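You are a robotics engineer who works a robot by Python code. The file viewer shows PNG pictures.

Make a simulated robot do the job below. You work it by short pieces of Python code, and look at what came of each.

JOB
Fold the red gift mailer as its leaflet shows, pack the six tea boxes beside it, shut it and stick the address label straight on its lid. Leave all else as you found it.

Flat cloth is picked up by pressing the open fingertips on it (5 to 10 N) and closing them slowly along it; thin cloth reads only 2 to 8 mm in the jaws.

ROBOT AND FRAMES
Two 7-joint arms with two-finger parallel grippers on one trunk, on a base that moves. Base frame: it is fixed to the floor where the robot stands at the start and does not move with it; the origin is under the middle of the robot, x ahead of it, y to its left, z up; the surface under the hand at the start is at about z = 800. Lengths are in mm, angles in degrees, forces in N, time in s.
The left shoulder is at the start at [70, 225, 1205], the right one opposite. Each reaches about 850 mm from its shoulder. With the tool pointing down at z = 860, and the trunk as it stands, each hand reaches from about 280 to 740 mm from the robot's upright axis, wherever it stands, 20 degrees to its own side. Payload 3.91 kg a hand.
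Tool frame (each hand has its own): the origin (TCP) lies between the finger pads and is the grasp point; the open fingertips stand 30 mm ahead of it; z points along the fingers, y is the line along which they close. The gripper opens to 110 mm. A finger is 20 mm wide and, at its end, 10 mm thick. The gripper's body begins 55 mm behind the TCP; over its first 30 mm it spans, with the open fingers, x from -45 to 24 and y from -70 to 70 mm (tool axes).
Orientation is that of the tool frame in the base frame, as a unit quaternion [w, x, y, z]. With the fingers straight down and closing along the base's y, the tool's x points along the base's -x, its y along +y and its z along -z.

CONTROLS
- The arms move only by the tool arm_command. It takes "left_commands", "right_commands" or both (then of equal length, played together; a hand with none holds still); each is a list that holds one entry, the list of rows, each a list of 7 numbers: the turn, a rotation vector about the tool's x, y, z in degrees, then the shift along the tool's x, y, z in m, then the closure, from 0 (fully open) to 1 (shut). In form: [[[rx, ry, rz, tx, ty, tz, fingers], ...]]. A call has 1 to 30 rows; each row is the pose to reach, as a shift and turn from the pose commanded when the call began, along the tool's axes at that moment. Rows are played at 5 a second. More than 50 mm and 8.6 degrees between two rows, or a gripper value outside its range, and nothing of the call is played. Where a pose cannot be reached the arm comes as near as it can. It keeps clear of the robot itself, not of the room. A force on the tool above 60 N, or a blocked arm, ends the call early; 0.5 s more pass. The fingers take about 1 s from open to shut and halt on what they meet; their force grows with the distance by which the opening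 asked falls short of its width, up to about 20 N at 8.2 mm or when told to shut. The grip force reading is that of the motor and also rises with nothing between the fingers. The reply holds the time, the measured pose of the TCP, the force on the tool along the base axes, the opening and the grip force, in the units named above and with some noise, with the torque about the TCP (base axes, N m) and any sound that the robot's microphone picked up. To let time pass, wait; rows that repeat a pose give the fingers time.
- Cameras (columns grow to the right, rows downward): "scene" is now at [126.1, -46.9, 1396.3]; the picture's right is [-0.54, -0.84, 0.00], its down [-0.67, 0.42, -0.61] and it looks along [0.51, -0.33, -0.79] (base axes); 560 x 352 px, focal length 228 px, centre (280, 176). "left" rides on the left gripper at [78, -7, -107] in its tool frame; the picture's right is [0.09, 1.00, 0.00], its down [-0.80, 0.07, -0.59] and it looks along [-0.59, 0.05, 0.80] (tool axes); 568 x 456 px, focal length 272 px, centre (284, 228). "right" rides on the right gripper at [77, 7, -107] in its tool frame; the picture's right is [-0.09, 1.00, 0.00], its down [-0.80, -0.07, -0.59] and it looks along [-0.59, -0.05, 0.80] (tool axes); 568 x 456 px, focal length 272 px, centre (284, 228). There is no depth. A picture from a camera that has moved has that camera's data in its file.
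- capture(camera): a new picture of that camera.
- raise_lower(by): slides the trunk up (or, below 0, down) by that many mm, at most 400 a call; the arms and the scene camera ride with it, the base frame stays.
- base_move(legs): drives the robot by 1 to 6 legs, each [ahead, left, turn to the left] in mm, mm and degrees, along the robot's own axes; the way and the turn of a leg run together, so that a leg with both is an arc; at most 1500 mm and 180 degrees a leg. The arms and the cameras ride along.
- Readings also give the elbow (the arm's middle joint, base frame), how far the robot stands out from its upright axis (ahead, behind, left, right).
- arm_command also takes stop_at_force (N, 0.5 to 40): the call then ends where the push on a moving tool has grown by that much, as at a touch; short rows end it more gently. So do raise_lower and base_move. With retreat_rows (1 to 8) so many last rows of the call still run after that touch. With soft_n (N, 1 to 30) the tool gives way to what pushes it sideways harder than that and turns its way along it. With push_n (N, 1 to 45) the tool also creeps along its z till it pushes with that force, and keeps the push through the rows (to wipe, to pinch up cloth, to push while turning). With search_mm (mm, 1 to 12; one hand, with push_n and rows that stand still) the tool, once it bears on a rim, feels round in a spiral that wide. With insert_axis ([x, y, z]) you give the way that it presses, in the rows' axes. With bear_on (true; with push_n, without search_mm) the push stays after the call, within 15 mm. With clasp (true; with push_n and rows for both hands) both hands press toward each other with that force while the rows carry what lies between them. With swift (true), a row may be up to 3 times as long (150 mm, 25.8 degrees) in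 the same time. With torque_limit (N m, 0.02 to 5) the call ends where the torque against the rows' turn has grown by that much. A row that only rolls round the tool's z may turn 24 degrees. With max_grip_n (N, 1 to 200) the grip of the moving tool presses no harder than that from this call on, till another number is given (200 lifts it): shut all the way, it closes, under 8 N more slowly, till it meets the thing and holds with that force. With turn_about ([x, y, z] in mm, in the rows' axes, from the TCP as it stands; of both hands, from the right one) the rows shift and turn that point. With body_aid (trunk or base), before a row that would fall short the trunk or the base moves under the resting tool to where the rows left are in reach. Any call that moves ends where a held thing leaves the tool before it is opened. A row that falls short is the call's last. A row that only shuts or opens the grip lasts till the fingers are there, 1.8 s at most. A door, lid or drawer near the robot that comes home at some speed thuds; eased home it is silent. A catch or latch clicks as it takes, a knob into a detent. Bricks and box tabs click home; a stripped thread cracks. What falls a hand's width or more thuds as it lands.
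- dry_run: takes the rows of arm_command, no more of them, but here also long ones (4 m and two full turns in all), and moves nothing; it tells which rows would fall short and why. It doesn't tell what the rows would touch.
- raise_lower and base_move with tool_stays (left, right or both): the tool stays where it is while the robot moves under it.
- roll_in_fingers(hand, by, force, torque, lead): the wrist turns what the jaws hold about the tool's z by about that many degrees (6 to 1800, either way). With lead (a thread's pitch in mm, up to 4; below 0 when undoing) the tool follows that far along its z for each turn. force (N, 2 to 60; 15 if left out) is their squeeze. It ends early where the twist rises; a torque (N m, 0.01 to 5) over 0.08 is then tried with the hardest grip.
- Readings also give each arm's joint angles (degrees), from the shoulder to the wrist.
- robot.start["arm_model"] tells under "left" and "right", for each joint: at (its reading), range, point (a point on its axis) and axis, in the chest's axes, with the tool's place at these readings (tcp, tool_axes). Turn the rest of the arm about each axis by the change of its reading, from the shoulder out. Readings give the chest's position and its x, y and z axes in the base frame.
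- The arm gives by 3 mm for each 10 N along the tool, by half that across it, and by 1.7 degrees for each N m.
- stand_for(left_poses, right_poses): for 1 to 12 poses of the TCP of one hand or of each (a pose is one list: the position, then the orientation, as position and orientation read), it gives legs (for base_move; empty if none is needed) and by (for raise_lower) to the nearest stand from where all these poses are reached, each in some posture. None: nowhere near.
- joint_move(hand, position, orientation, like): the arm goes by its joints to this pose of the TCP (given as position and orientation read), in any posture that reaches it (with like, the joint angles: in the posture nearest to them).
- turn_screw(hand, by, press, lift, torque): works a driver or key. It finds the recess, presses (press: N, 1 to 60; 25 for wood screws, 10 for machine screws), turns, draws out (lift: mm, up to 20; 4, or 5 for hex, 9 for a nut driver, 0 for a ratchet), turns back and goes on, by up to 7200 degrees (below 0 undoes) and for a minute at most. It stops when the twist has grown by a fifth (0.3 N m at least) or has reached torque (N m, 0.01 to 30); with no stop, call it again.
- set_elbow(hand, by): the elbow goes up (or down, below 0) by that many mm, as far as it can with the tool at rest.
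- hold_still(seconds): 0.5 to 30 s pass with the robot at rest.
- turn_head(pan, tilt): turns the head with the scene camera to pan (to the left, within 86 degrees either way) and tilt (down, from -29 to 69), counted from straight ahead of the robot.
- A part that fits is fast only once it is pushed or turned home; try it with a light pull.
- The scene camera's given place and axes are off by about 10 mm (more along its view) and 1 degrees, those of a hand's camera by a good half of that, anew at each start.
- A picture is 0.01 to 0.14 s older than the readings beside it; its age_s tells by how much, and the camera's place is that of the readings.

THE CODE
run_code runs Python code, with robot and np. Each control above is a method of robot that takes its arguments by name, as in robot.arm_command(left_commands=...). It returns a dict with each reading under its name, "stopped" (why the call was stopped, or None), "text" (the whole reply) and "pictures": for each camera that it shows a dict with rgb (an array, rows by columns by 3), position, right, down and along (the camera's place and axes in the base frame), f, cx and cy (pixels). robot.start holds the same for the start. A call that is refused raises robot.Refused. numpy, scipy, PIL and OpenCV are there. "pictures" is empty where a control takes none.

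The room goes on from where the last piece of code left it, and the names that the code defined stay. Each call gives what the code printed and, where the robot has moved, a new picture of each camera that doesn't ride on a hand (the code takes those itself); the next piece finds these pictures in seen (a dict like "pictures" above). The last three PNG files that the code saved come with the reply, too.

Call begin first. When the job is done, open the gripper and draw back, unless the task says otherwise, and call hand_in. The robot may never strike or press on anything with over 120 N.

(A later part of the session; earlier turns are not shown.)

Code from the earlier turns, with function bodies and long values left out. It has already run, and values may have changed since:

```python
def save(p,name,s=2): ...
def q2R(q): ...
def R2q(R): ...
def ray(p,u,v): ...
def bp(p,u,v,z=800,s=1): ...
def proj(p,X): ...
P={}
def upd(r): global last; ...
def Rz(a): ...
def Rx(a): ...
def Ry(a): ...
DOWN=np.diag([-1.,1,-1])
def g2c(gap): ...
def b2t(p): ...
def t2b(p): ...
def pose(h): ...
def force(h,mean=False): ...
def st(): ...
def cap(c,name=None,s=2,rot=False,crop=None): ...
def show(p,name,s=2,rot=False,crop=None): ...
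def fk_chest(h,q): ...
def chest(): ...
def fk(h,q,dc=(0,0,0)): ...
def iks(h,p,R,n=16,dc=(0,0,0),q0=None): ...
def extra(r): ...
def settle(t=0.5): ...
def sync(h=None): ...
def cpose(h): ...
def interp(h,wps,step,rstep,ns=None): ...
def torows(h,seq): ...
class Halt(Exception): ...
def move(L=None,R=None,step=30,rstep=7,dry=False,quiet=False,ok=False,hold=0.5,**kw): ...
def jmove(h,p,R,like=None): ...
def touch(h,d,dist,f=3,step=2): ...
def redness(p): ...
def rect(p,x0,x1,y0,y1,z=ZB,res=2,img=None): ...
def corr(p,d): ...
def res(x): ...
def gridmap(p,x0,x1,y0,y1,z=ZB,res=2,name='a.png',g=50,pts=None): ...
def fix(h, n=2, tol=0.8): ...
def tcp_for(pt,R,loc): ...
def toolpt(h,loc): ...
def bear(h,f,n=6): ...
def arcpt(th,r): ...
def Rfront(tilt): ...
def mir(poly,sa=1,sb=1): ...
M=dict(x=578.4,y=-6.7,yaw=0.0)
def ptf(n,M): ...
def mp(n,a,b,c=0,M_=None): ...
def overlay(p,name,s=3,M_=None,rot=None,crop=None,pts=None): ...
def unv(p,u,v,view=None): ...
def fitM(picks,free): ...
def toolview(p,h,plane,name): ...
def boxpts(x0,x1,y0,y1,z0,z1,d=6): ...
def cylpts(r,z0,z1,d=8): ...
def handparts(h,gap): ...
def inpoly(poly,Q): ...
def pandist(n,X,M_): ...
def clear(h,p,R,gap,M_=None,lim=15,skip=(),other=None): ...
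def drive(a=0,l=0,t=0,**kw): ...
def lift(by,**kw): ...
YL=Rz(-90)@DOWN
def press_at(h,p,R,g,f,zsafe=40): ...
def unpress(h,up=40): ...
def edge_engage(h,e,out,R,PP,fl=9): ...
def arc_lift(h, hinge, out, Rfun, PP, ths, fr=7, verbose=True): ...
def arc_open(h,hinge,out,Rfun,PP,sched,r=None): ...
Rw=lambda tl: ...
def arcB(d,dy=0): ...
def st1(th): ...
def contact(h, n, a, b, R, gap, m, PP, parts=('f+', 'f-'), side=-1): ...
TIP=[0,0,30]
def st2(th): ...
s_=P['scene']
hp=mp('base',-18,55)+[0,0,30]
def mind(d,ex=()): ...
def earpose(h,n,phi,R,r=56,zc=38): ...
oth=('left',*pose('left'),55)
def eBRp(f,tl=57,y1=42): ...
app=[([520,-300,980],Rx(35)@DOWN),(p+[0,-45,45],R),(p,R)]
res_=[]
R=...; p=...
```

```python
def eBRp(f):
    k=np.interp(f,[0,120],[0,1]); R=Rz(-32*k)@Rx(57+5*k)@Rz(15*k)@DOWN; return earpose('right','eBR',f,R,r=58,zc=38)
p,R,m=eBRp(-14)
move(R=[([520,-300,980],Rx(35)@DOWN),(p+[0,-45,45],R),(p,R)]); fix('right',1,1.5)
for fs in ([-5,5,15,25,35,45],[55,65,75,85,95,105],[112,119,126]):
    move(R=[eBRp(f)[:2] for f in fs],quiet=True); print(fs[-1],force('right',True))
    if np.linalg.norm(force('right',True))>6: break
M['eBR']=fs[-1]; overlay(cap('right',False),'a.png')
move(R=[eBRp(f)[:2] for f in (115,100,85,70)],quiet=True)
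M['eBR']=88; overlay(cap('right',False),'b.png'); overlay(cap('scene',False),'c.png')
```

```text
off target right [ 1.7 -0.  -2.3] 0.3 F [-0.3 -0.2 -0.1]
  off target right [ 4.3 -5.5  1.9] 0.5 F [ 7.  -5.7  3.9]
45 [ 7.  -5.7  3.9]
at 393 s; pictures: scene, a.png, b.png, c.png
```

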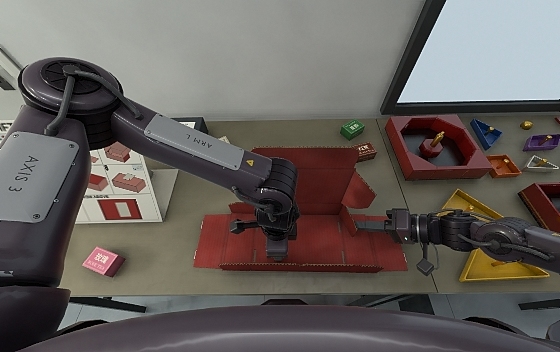

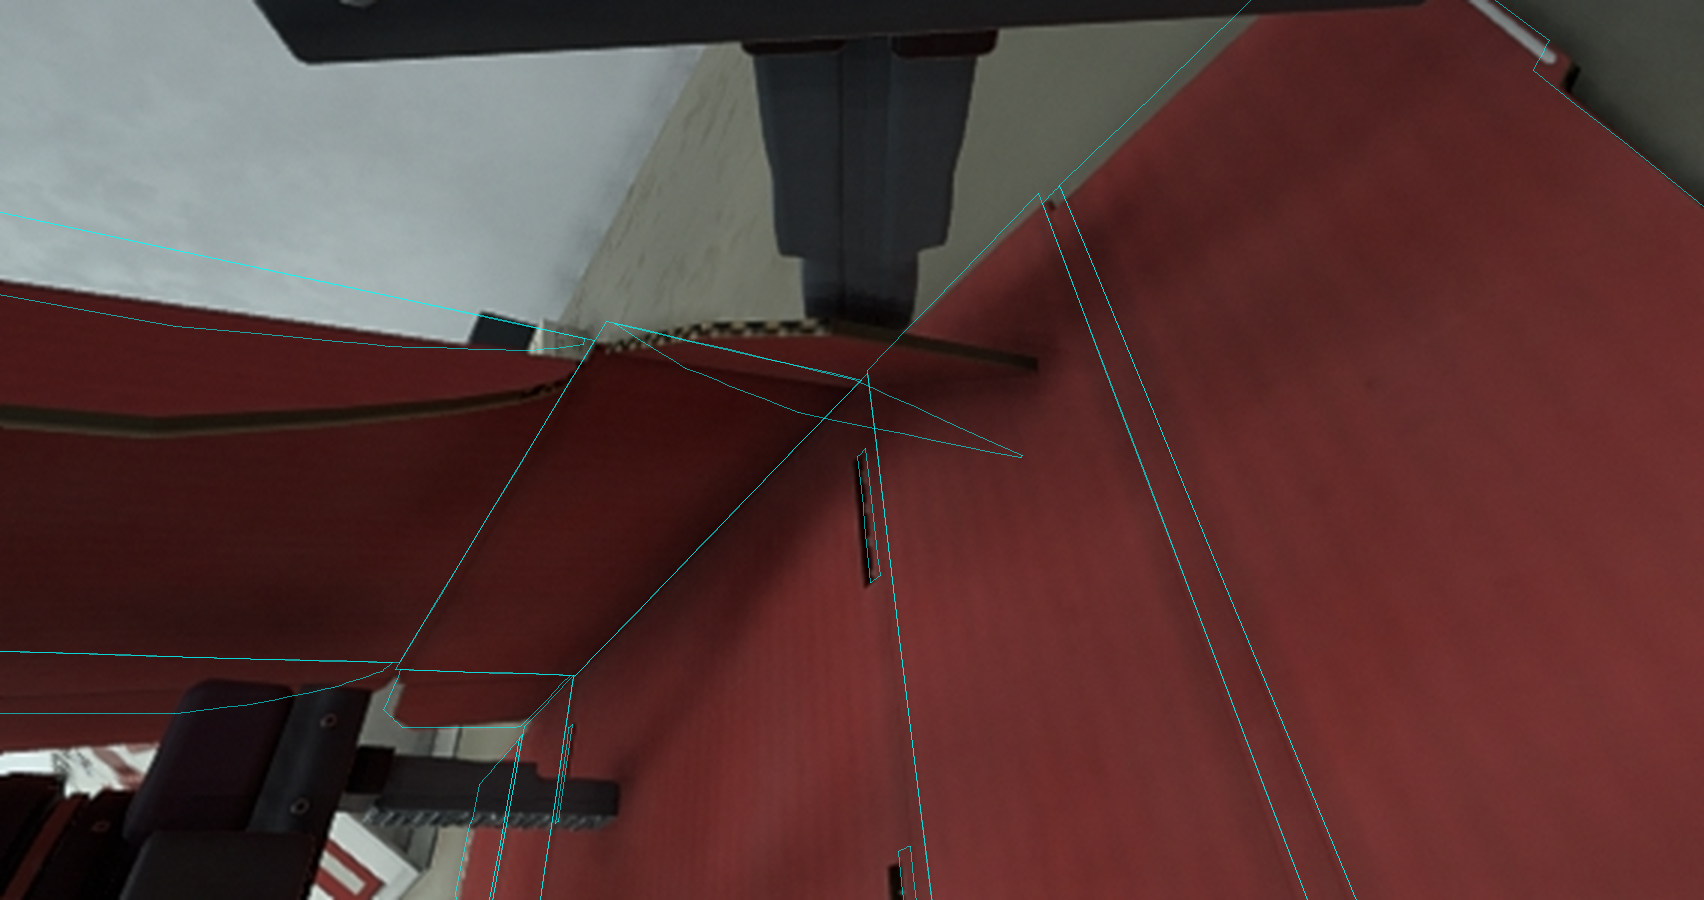

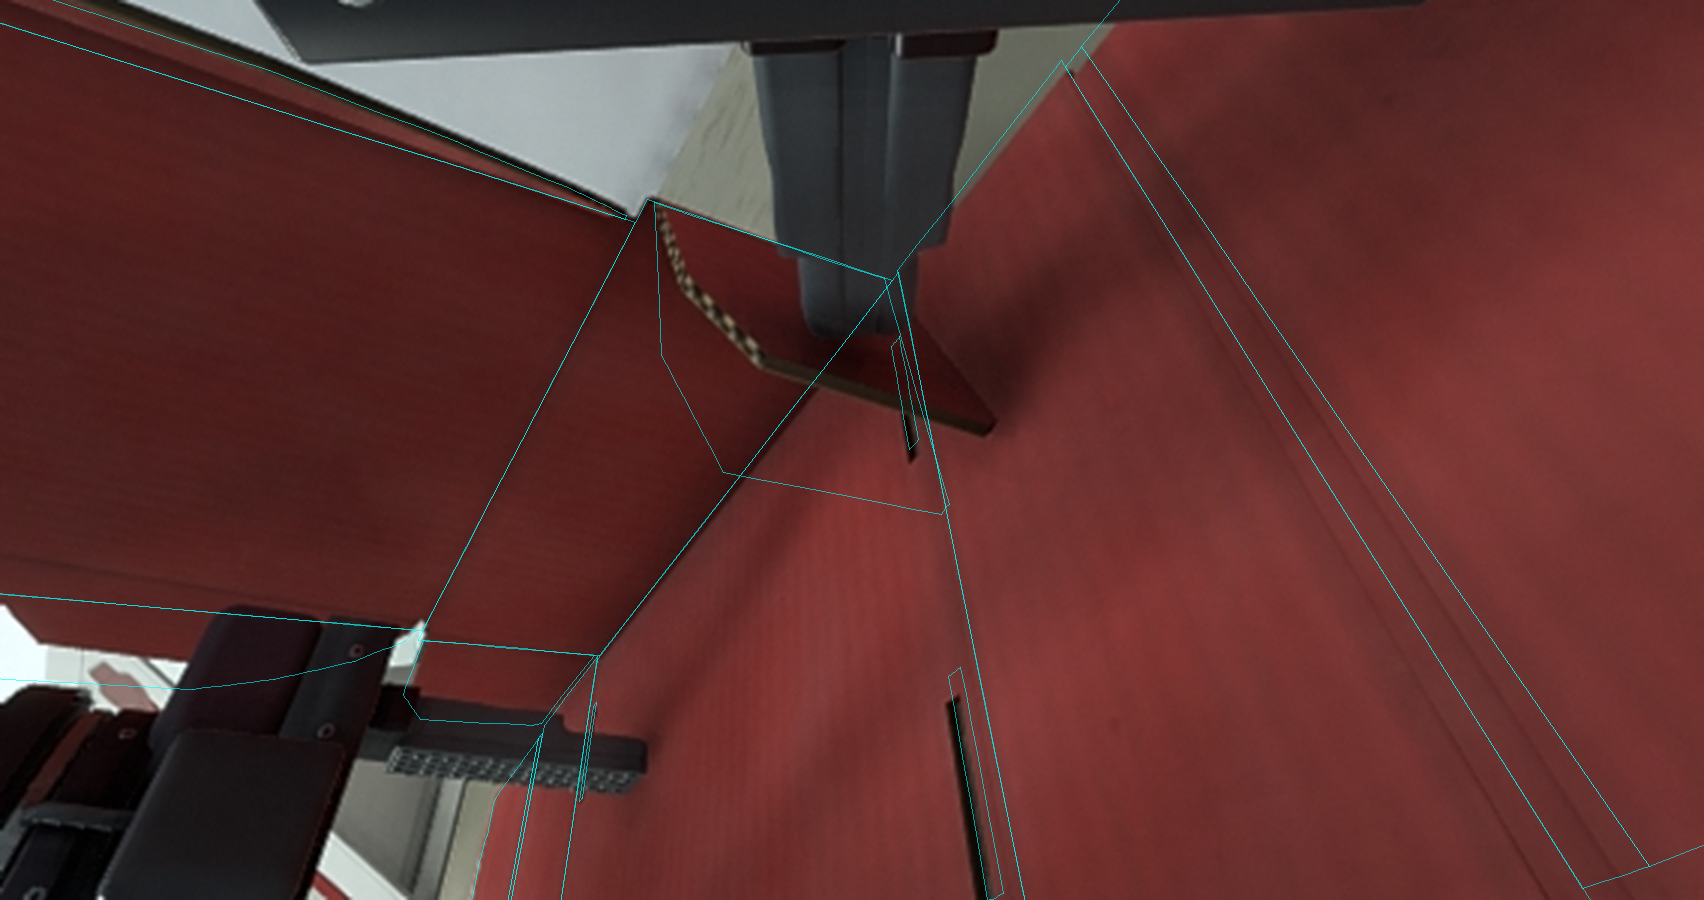

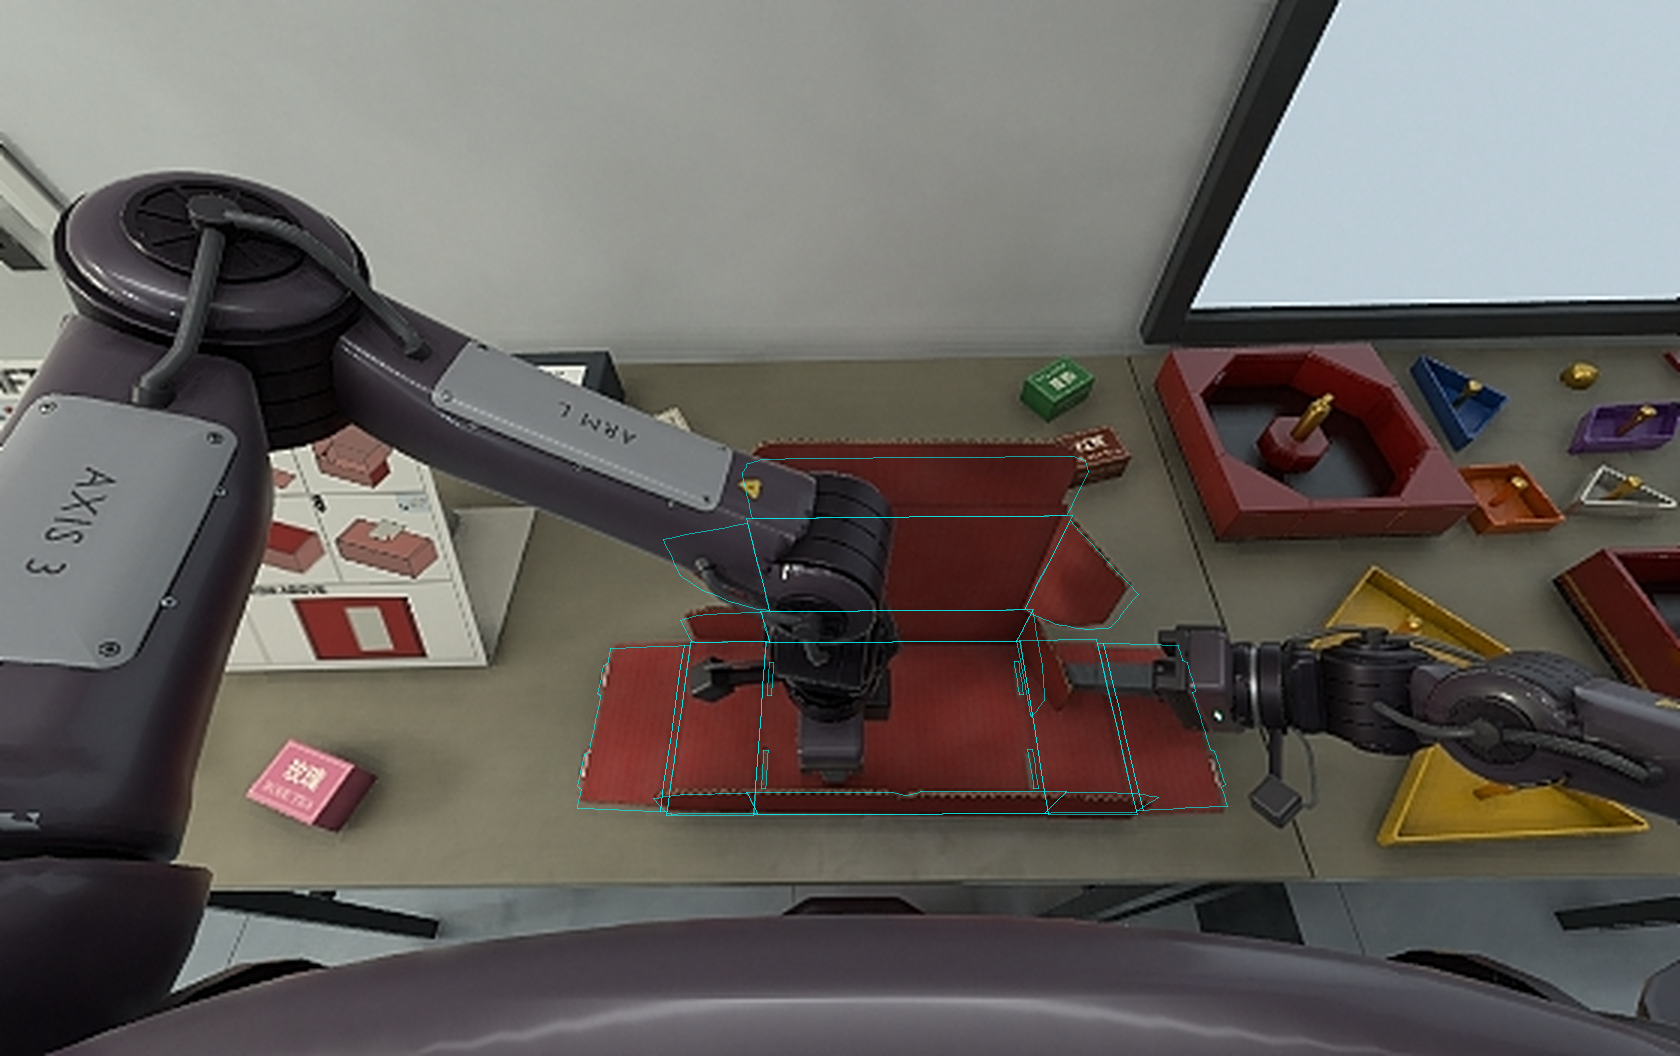

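```python
p=P['right']; s_=P['scene']
fitM([(p,'base',25.3,-116.6,912,460),(p,'base',-25.3,-116.6,953,699),(p,'B',151.5,-120,650,200),(p,'eBR',134,-195,762,368),(p,'eBR',84.5,-195,987,434),(p,'B',151.5,120,428,622),
  (s_,'tuck',372.5,93,770,442),(s_,'tuck',372.5,-93,1065,440)],['x','y','yaw','B','lid','eBR'])
def sweep(h,fun,groups,fmax=6):
    for fs in groups:
        move(**{h[0].upper():[fun(f)[:2] for f in fs]},quiet=True); F=force(h,True); print(fs[-1],F)
        if np.linalg.norm(F)>fmax: return False
    return True
ok=sweep('right',eBRp,[[80,90,100,110],[118,125,131]])
M['eBR']=131; overlay(cap('right',False),'a.png')
if ok: sweep('right',eBRp,[[120,105,90,75]]); M['eBR']=89; overlay(cap('right',False),'b.png')
```

```text
{'x': 436.2, 'y': -43.2, 'yaw': -2.1, 'B': 90.3, 'lid': 0.9, 'eBR': 67.7} res [-0.4 -0.   0.8  0.3  1.2  1.1  0.6  0.5 -1.3 -0.9  1.9  0.1 -1.5 -1.   1.   0.6]
110 [ 0.1 -0.6  0.7]
  off target right [-0.9 -1.3  1.5] 0.4 F [-0.  -1.3  0.3]
131 [-0.  -1.3  0.3]
  off target right [-1.5 -0.3  1.8] 0.3 F [-0.1  0.5  0.1]
75 [-0.1  0.5  0.1]
at 398 s; pictures: scene, a.png, b.png
```

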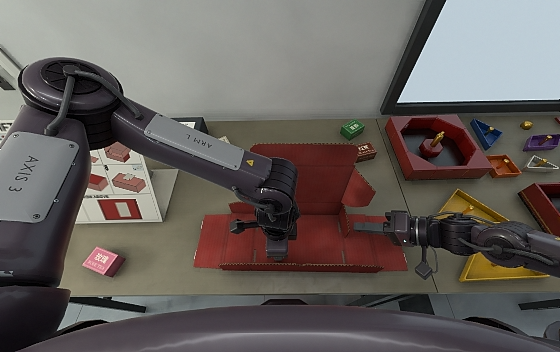

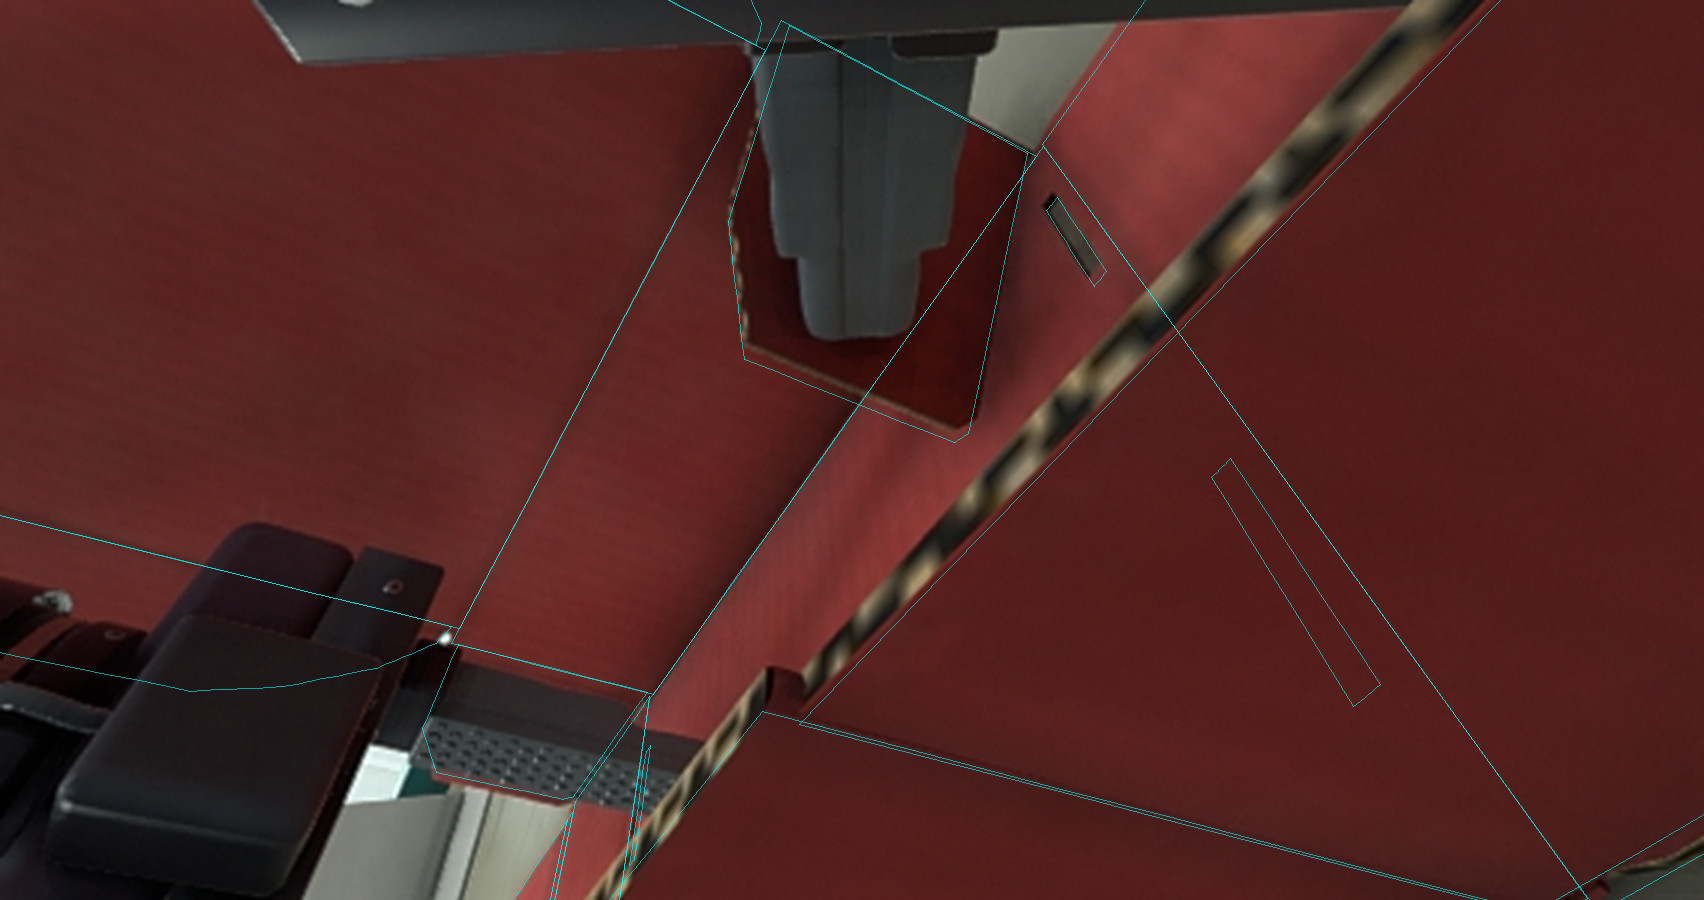

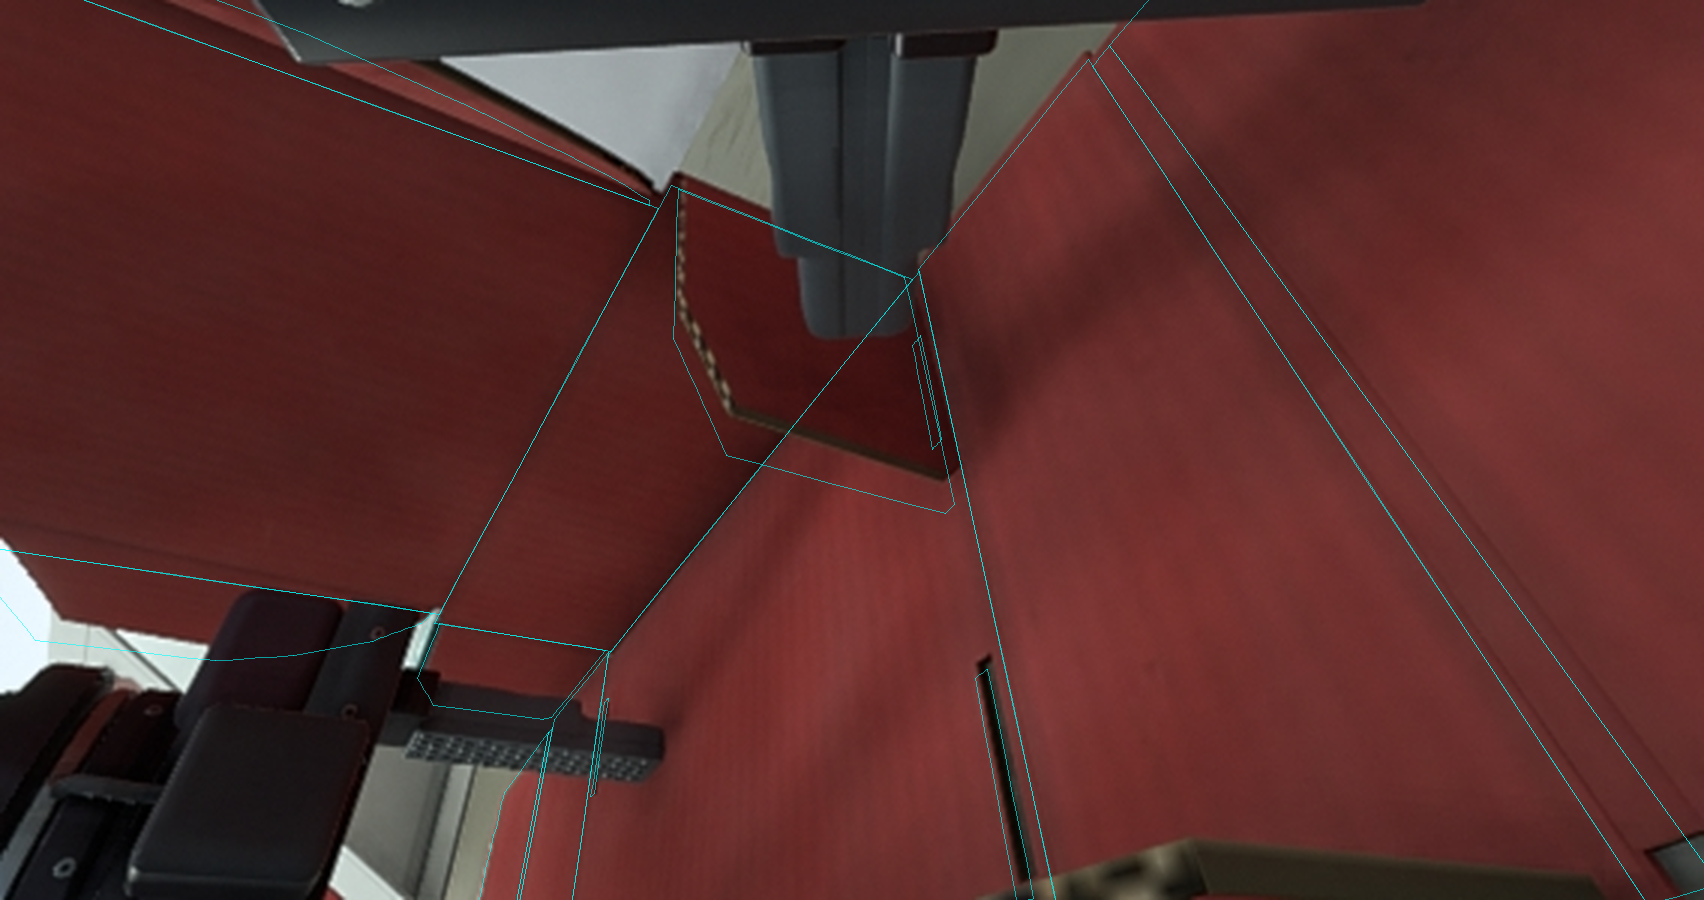

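```python
M.update(x=437,y=-43.2,yaw=-1.6,eBR=89)
def eFRp(f):
    R=Ry(-np.interp(f,[0,100],[12,15]))@Rx(np.interp(f,[0,90],[10,18]))@DOWN; return earpose('right','eFR',f,R,r=56,zc=np.interp(f,[0,90],[16,26]))
for f in (-14,45,90,133):
    p,R,m=eFRp(f); print(f,p,clear('right',p,R,0,m,skip=('eFR',),other=oth,lim=15))
p,R,m=eFRp(-14); pc,Rc=cpose('right')
app=[(pc+[0,-45,25],Rc),(pc+[-20,-60,90],Rx(35)@DOWN),(p+[0,0,95],R),(p,R)]
for a,b in app: print(clear('right',np.array(a),b,0,lim=25))
r=move(R=app+[eFRp(f)[:2] for f in (0,30,60,90,110,130)],dry=True)
if 'every row' in r['text']:
    move(R=app[:3]); fix('right',1,2); move(R=app[3:])
    ok=sweep('right',eFRp,[[-5,5,15,25],[35,45,55,65],[75,85,95,105],[114,123,131]])
    overlay(cap('right',False),'a.png',M_=dict(M,eFR=131))
    if ok: sweep('right',eFRp,[[120,105,90,75]]); M['eFR']=89; overlay(cap('right',False),'b.png')
```

```text
-14 [ 318.9 -215.8  847.3] {'f-:table': 14.6}
45 [ 374.8 -219.5  852. ] {}
90 [ 403.  -183.8  856.4] {}
133 [ 400.5 -145.7  856.3] {}
{}
{}
{}
{'f+:eFR': 15.7, 'f+:table': 16.3, 'f-:eFR': 15.1, 'f-:oR': 23.4, 'f-:table': 14.6}
dry: right hand would fall short: row 10, 11, 12, 13, 14, 15, 16, 17, 18 (row 10: joint 4 at its end (1 is at the shoulder); short by 21.0 mm and 5.0 degrees; another posture of the arm reaches the last pose; with body_aid the robot looks for a place from which the rows are in reach)
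at 398 s; pictures: scene
```

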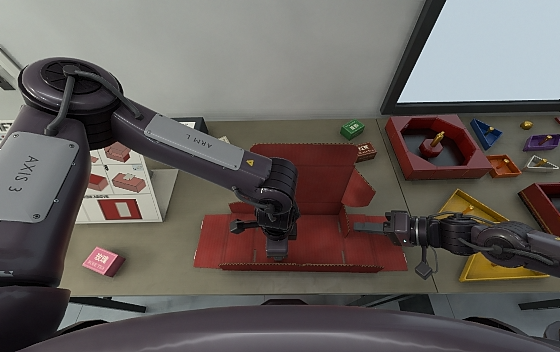

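```python
move(R=app[:2])
unpress('left',25)
drive(-110,tool_stays='both'); st()
hp=mp('base',-16,55)+[0,0,30]
press_at('left',hp,YL,0.5,20,zsafe=20)
app=app[2:]
r=move(R=app+[eFRp(f)[:2] for f in (0,30,60,90,110,130)],dry=True)
if 'every row' in r['text']:
    move(R=app[:1]); fix('right',1,2); move(R=app[1:])
    ok=sweep('right',eFRp,[[-5,5,15,25],[35,45,55,65],[75,85,95,105],[114,123,131]])
    overlay(cap('right',False),'a.png',M_=dict(M,eFR=131))
    if ok: sweep('right',eFRp,[[120,105,90,75]]); M['eFR']=89; overlay(cap('right',False),'b.png')
```

```text
off target right [-0.9 -1.4  1.4] 0.5 F [-0.1  0.6 -0.1]
unpress [419.7   9.5 849. ] [-0.2  0.1  0.3]
  off target left [ 2.2  1.6 -0.9] 0.4 F [0.2 0.2 0.1]
 None
robot [-8.9 -1.1  0. ] -0.1999999999999993
  left [425.2  13.2 858.4] z [   0.    0. -100.] F [ 0.1 -0.4 -0.2] gap 54.3 gf 0.0 q [  98.   11. -118.   96.  -63.    5.   84.]
  right [ 429.9 -277.   945.7] z [ -0.  57. -82.] F [0.3 0.2 0.1] gap 0.1 gf 15.9 q [ 61.  75. -63. 103. -74.  23. 118.]
  STOP: stopped in row 6 (left hand): the force on the tool changed by as much as was asked; the commanded pose now lies on the row's line, as far along as the tool got
touch [421.5  11.2 832.7] [-0.2  0.1  0.6]
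[-2.2  3.4 19.3] [421.5  11.1 832.5]
dry: every row is in reach
  off target right [-3.3  0.1  1.8] 0.2 F [ 0.1 -0.2 -0.1]
  off target right [-1.8 -1.   0.9] 0.2 F [-1.  -0.5 -0.9]
25 [-1.  -0.5 -0.9]
65 [-0.3 -0.5 -0.7]
  off target right [-1.8 -1.8  1. ] 0.3 F [-0.8 -0.6 -0.1]
105 [-0.8 -0.6 -0.1]
  off target right [-1.2 -1.7  1.4] 0.4 F [ 0.1 -0.8  0.7]
131 [ 0.1 -0.8  0.7]
  off target right [-2.7 -0.5 -0.7] 0.3 F [-0.3 -0.2  0.2]
75 [-0.3 -0.2  0.2]
at 425 s; pictures: scene, a.png, b.png
```

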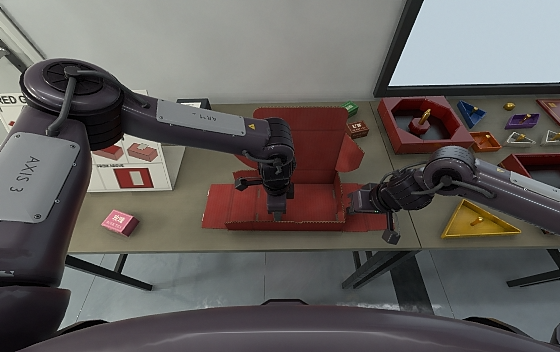

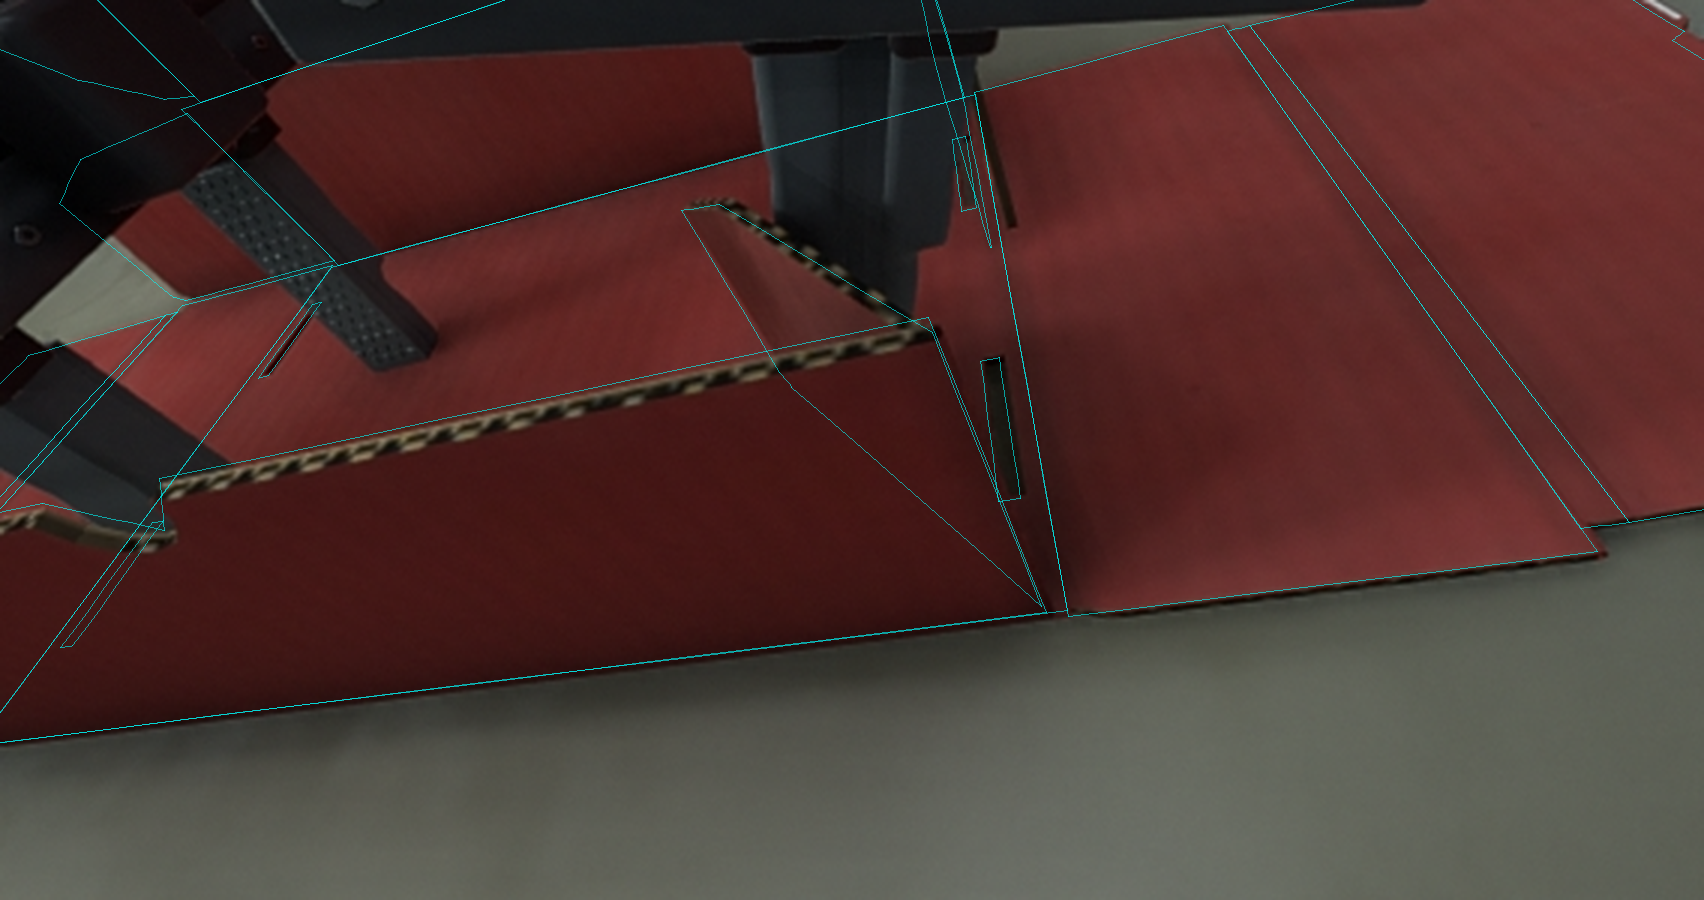

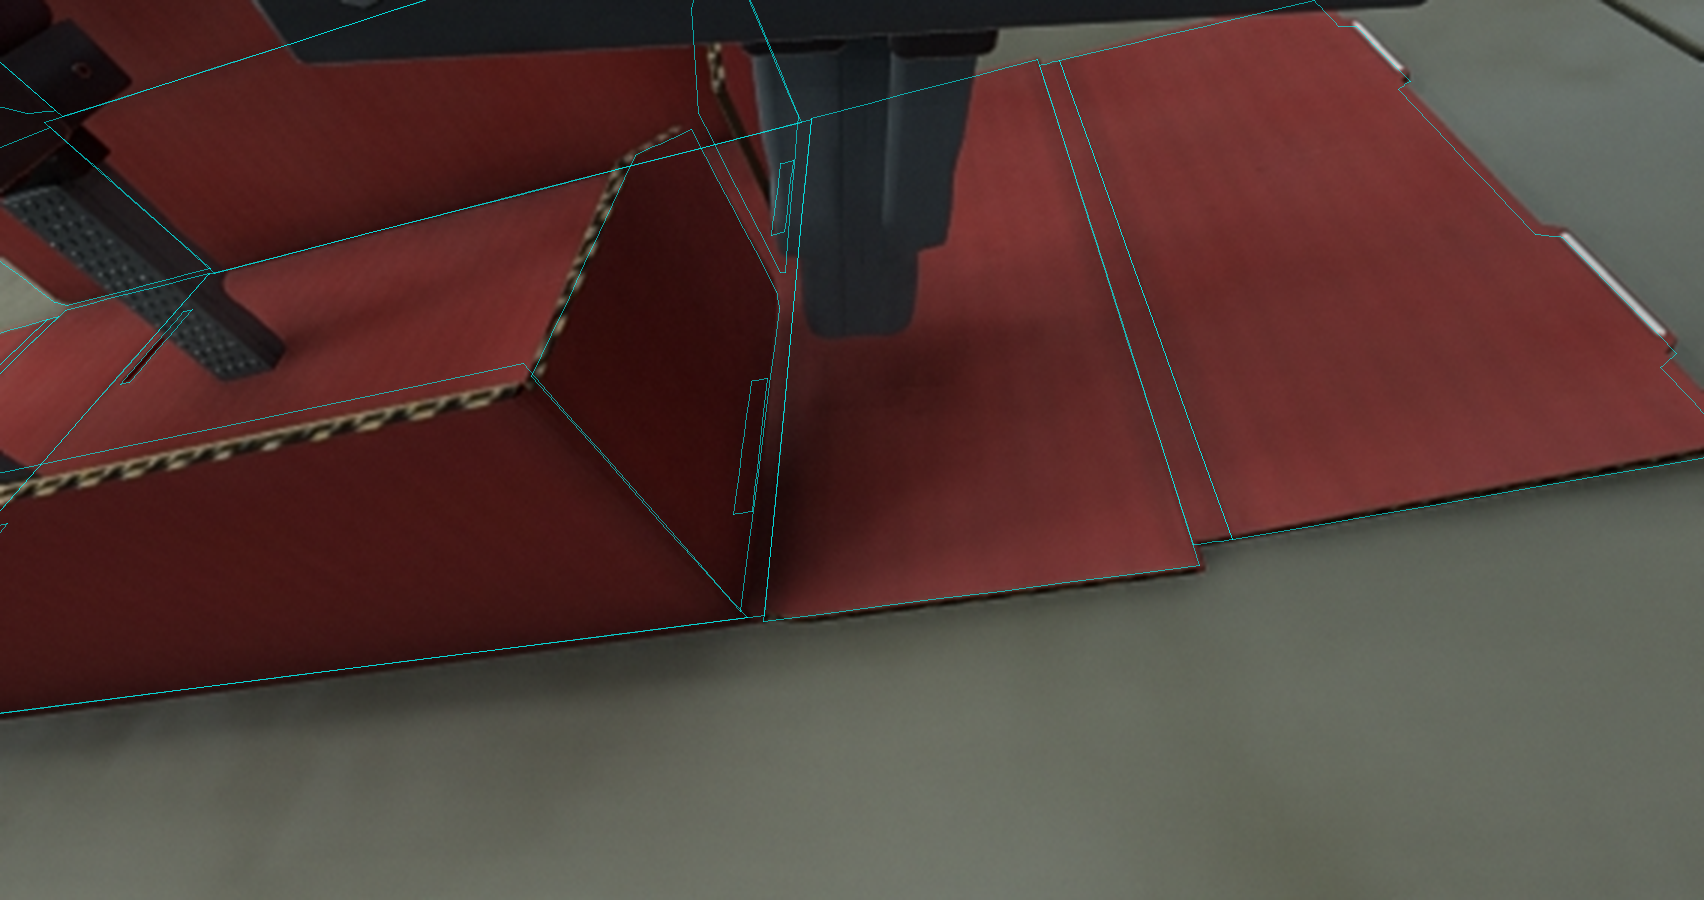

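```python
pc,Rc=cpose('right'); tgt=np.array([385,-172,930])
print(clear('right',tgt,Ry(-5)@DOWN,110,other=('left',*pose('left'),55)))
move(R=[(pc+[0,-10,70],Rc),(tgt,Ry(-5)@DOWN,0.3)])
p=cap('right',False); overlay(p,'a.png'); show(p,'b.png',6,True,(190,0,400,260)); print(p['position'])
```

```text
{}
  off target right [-2.   0.3 -1.1] 0.3 F [ 0.3  0.2 -0.1]
[ 292.5 -162.1 1031.6]
at 427 s; pictures: scene, a.png, b.png
```

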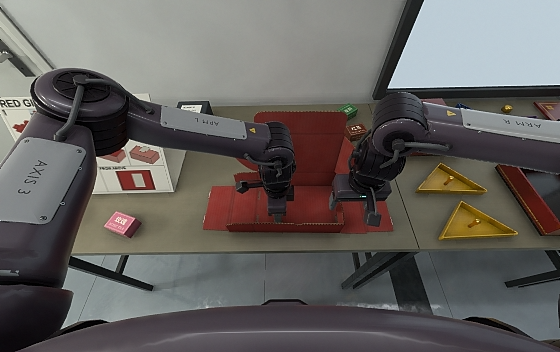

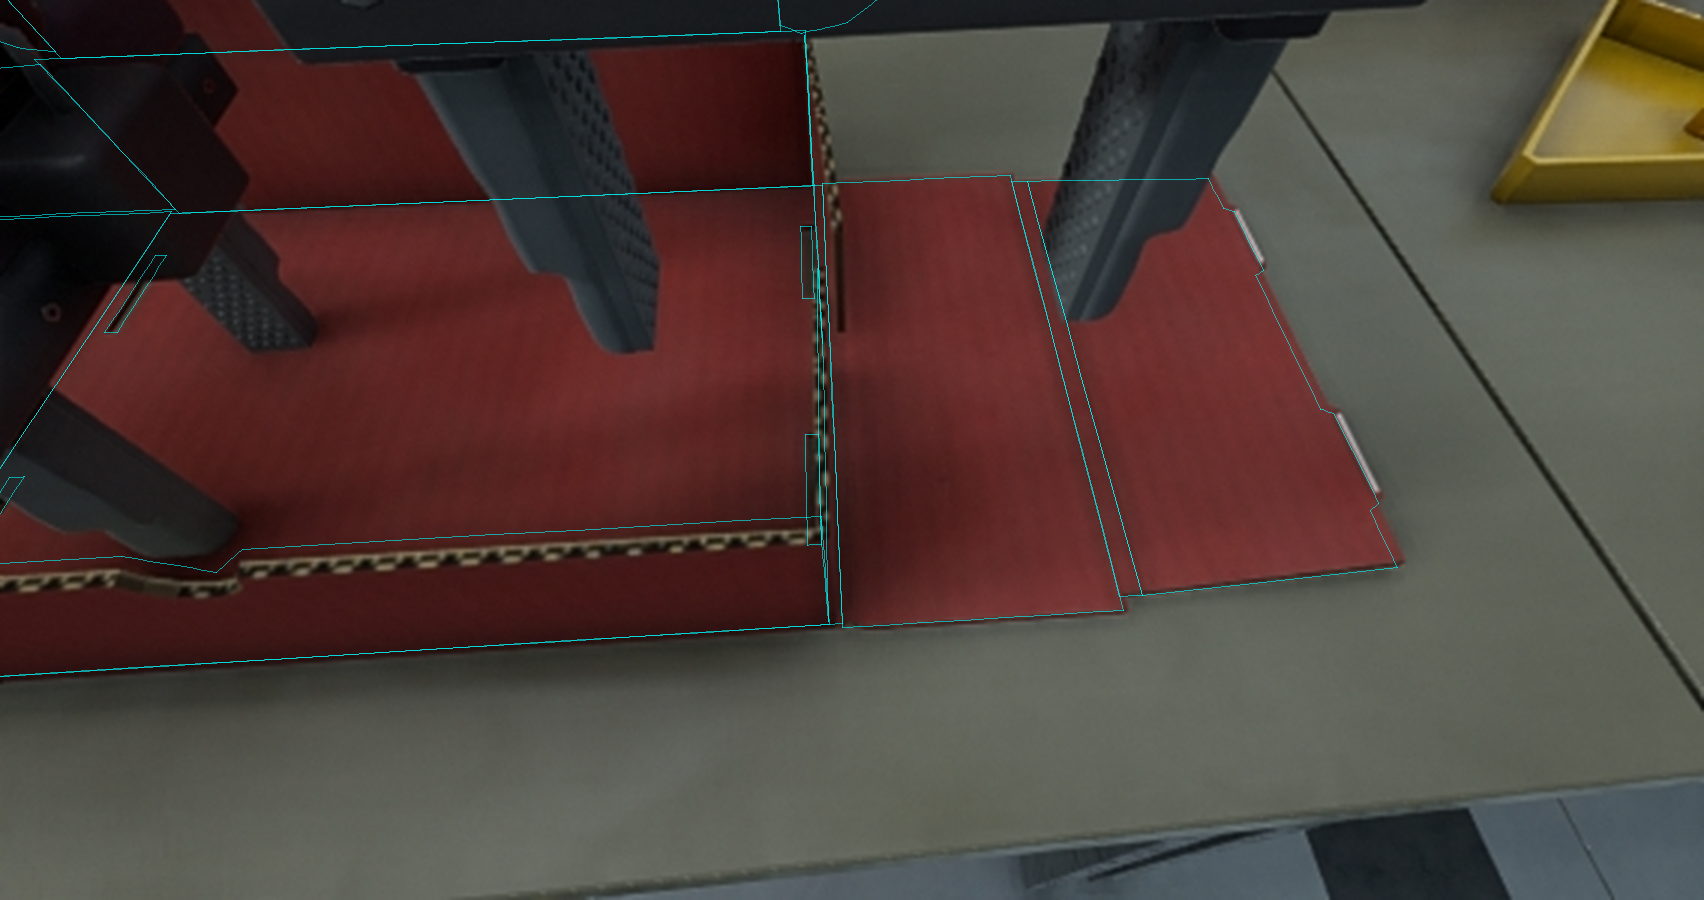

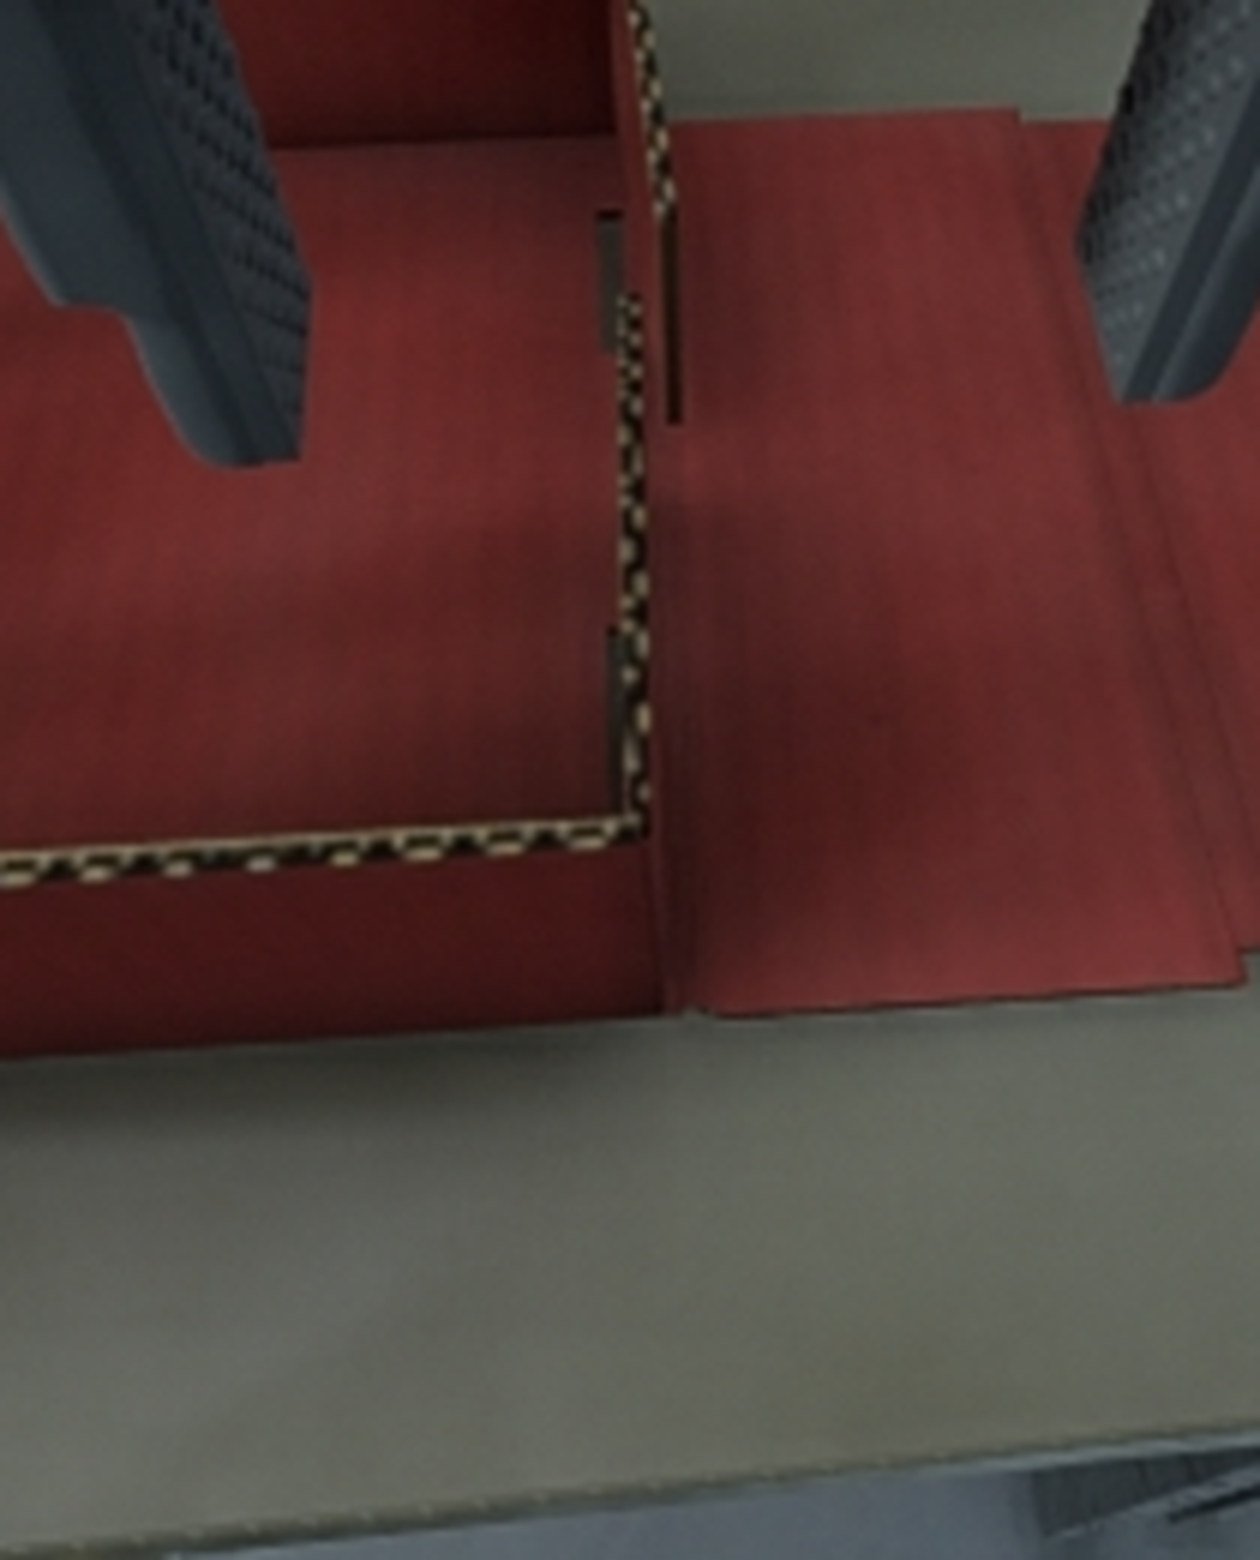

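```python
M.update(F=87.5,eFR=88,eBR=83,y=-43.6)
res_=[]
for fw in (15,22,30):
  for tl in (0,10,20):
    for r_ in (50,58):
      R=Ry(-fw)@Rx(tl)@DOWN; cs=[]
      for f in (72,100,138):
        p,R,m=earpose('right','eBR',f,R,r=r_,zc=36); cs.append(clear('right',p,R,0,m,skip=('eBR',),lim=20,other=('left',*pose('left'),55)))
      res_.append((min(mind(c) for c in cs),fw,tl,r_,cs))
for x in sorted(res_,key=lambda x:-x[0])[:3]: print(x)
```

```text
(7.4, 30, 20, 50, [{'body:wR': 7.4}, {'f+:eFR': 7.8, 'f-:eFR': 14.7, 'body:wR': 8.1}, {'f-:eFR': 15.2, 'body:wR': 8.8}])
(3.8, 22, 20, 58, [{'body:wR': 9.8}, {'f+:eFR': 5.4, 'f-:eFR': 10.3, 'body:wR': 3.8}, {'f-:eFR': 17.1, 'body:wR': 7.5, 'wrist:wR': 19.6}])
(2.0, 30, 10, 50, [{'body:wR': 2.0}, {'f+:eFR': 7.7, 'f-:eFR': 10.5, 'body:wR': 8.8}, {'f-:eFR': 16.7}])
at 427 s; pictures: none, as the robot has not moved
```

```python
Rb=Ry(-32)@Rx(25)@DOWN
eBR2=lambda f: earpose('right','eBR',f,Rb,r=50,zc=34)
for f in (68,100,137):
    p,R,m=eBR2(f); print(clear('right',p,R,0,m,skip=('eBR',),lim=15))
p,R,m=eBR2(68)
move(R=[(p-R[:,2]*70+[0,-10,0],R,1.0),(None,None,1.0)]); fix('right',1,1.5); move(R=[(p,R)])
ok=sweep('right',eBR2,[[80,95,110,120],[129,137]]); overlay(cap('right',False),'c.png',M_=dict(M,eBR=137))
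sweep('right',eBR2,[[120,105,90,72]])
move(R=[(p-R[:,2]*70+[0,-10,0],R),(tgt,Ry(-5)@DOWN,0.3)]); M['eBR']=89
p=cap('right',False); overlay(p,'a.png',6,crop=(190,60,400,290))
```

```text
{}
{'f+:eFR': 6.4, 'body:wR': 11.9}
{'f-:eFR': 12.8, 'body:wR': 4.4}
  off target right [0.  1.2 2.8] 0.4 F [-0.3 -0.1  0.1]
  off target right [-1.9 -1.8 -1.6] 0.3 F [-0.1 -0.3  0.1]
  off target right [ 0.4 -0.3 -2.4] 0.3 F [-0.4  0.1  0.1]
120 [-0.5 -0.4 -0. ]
137 [-0.1 -1.2 -0.2]
72 [-0.1  0.2  0.1]
  off target right [-2.5 -3.3 -1.7] 0.3 F [ 0.2 -0.6 -0.4]
at 440 s; pictures: scene, c.png, a.png
```

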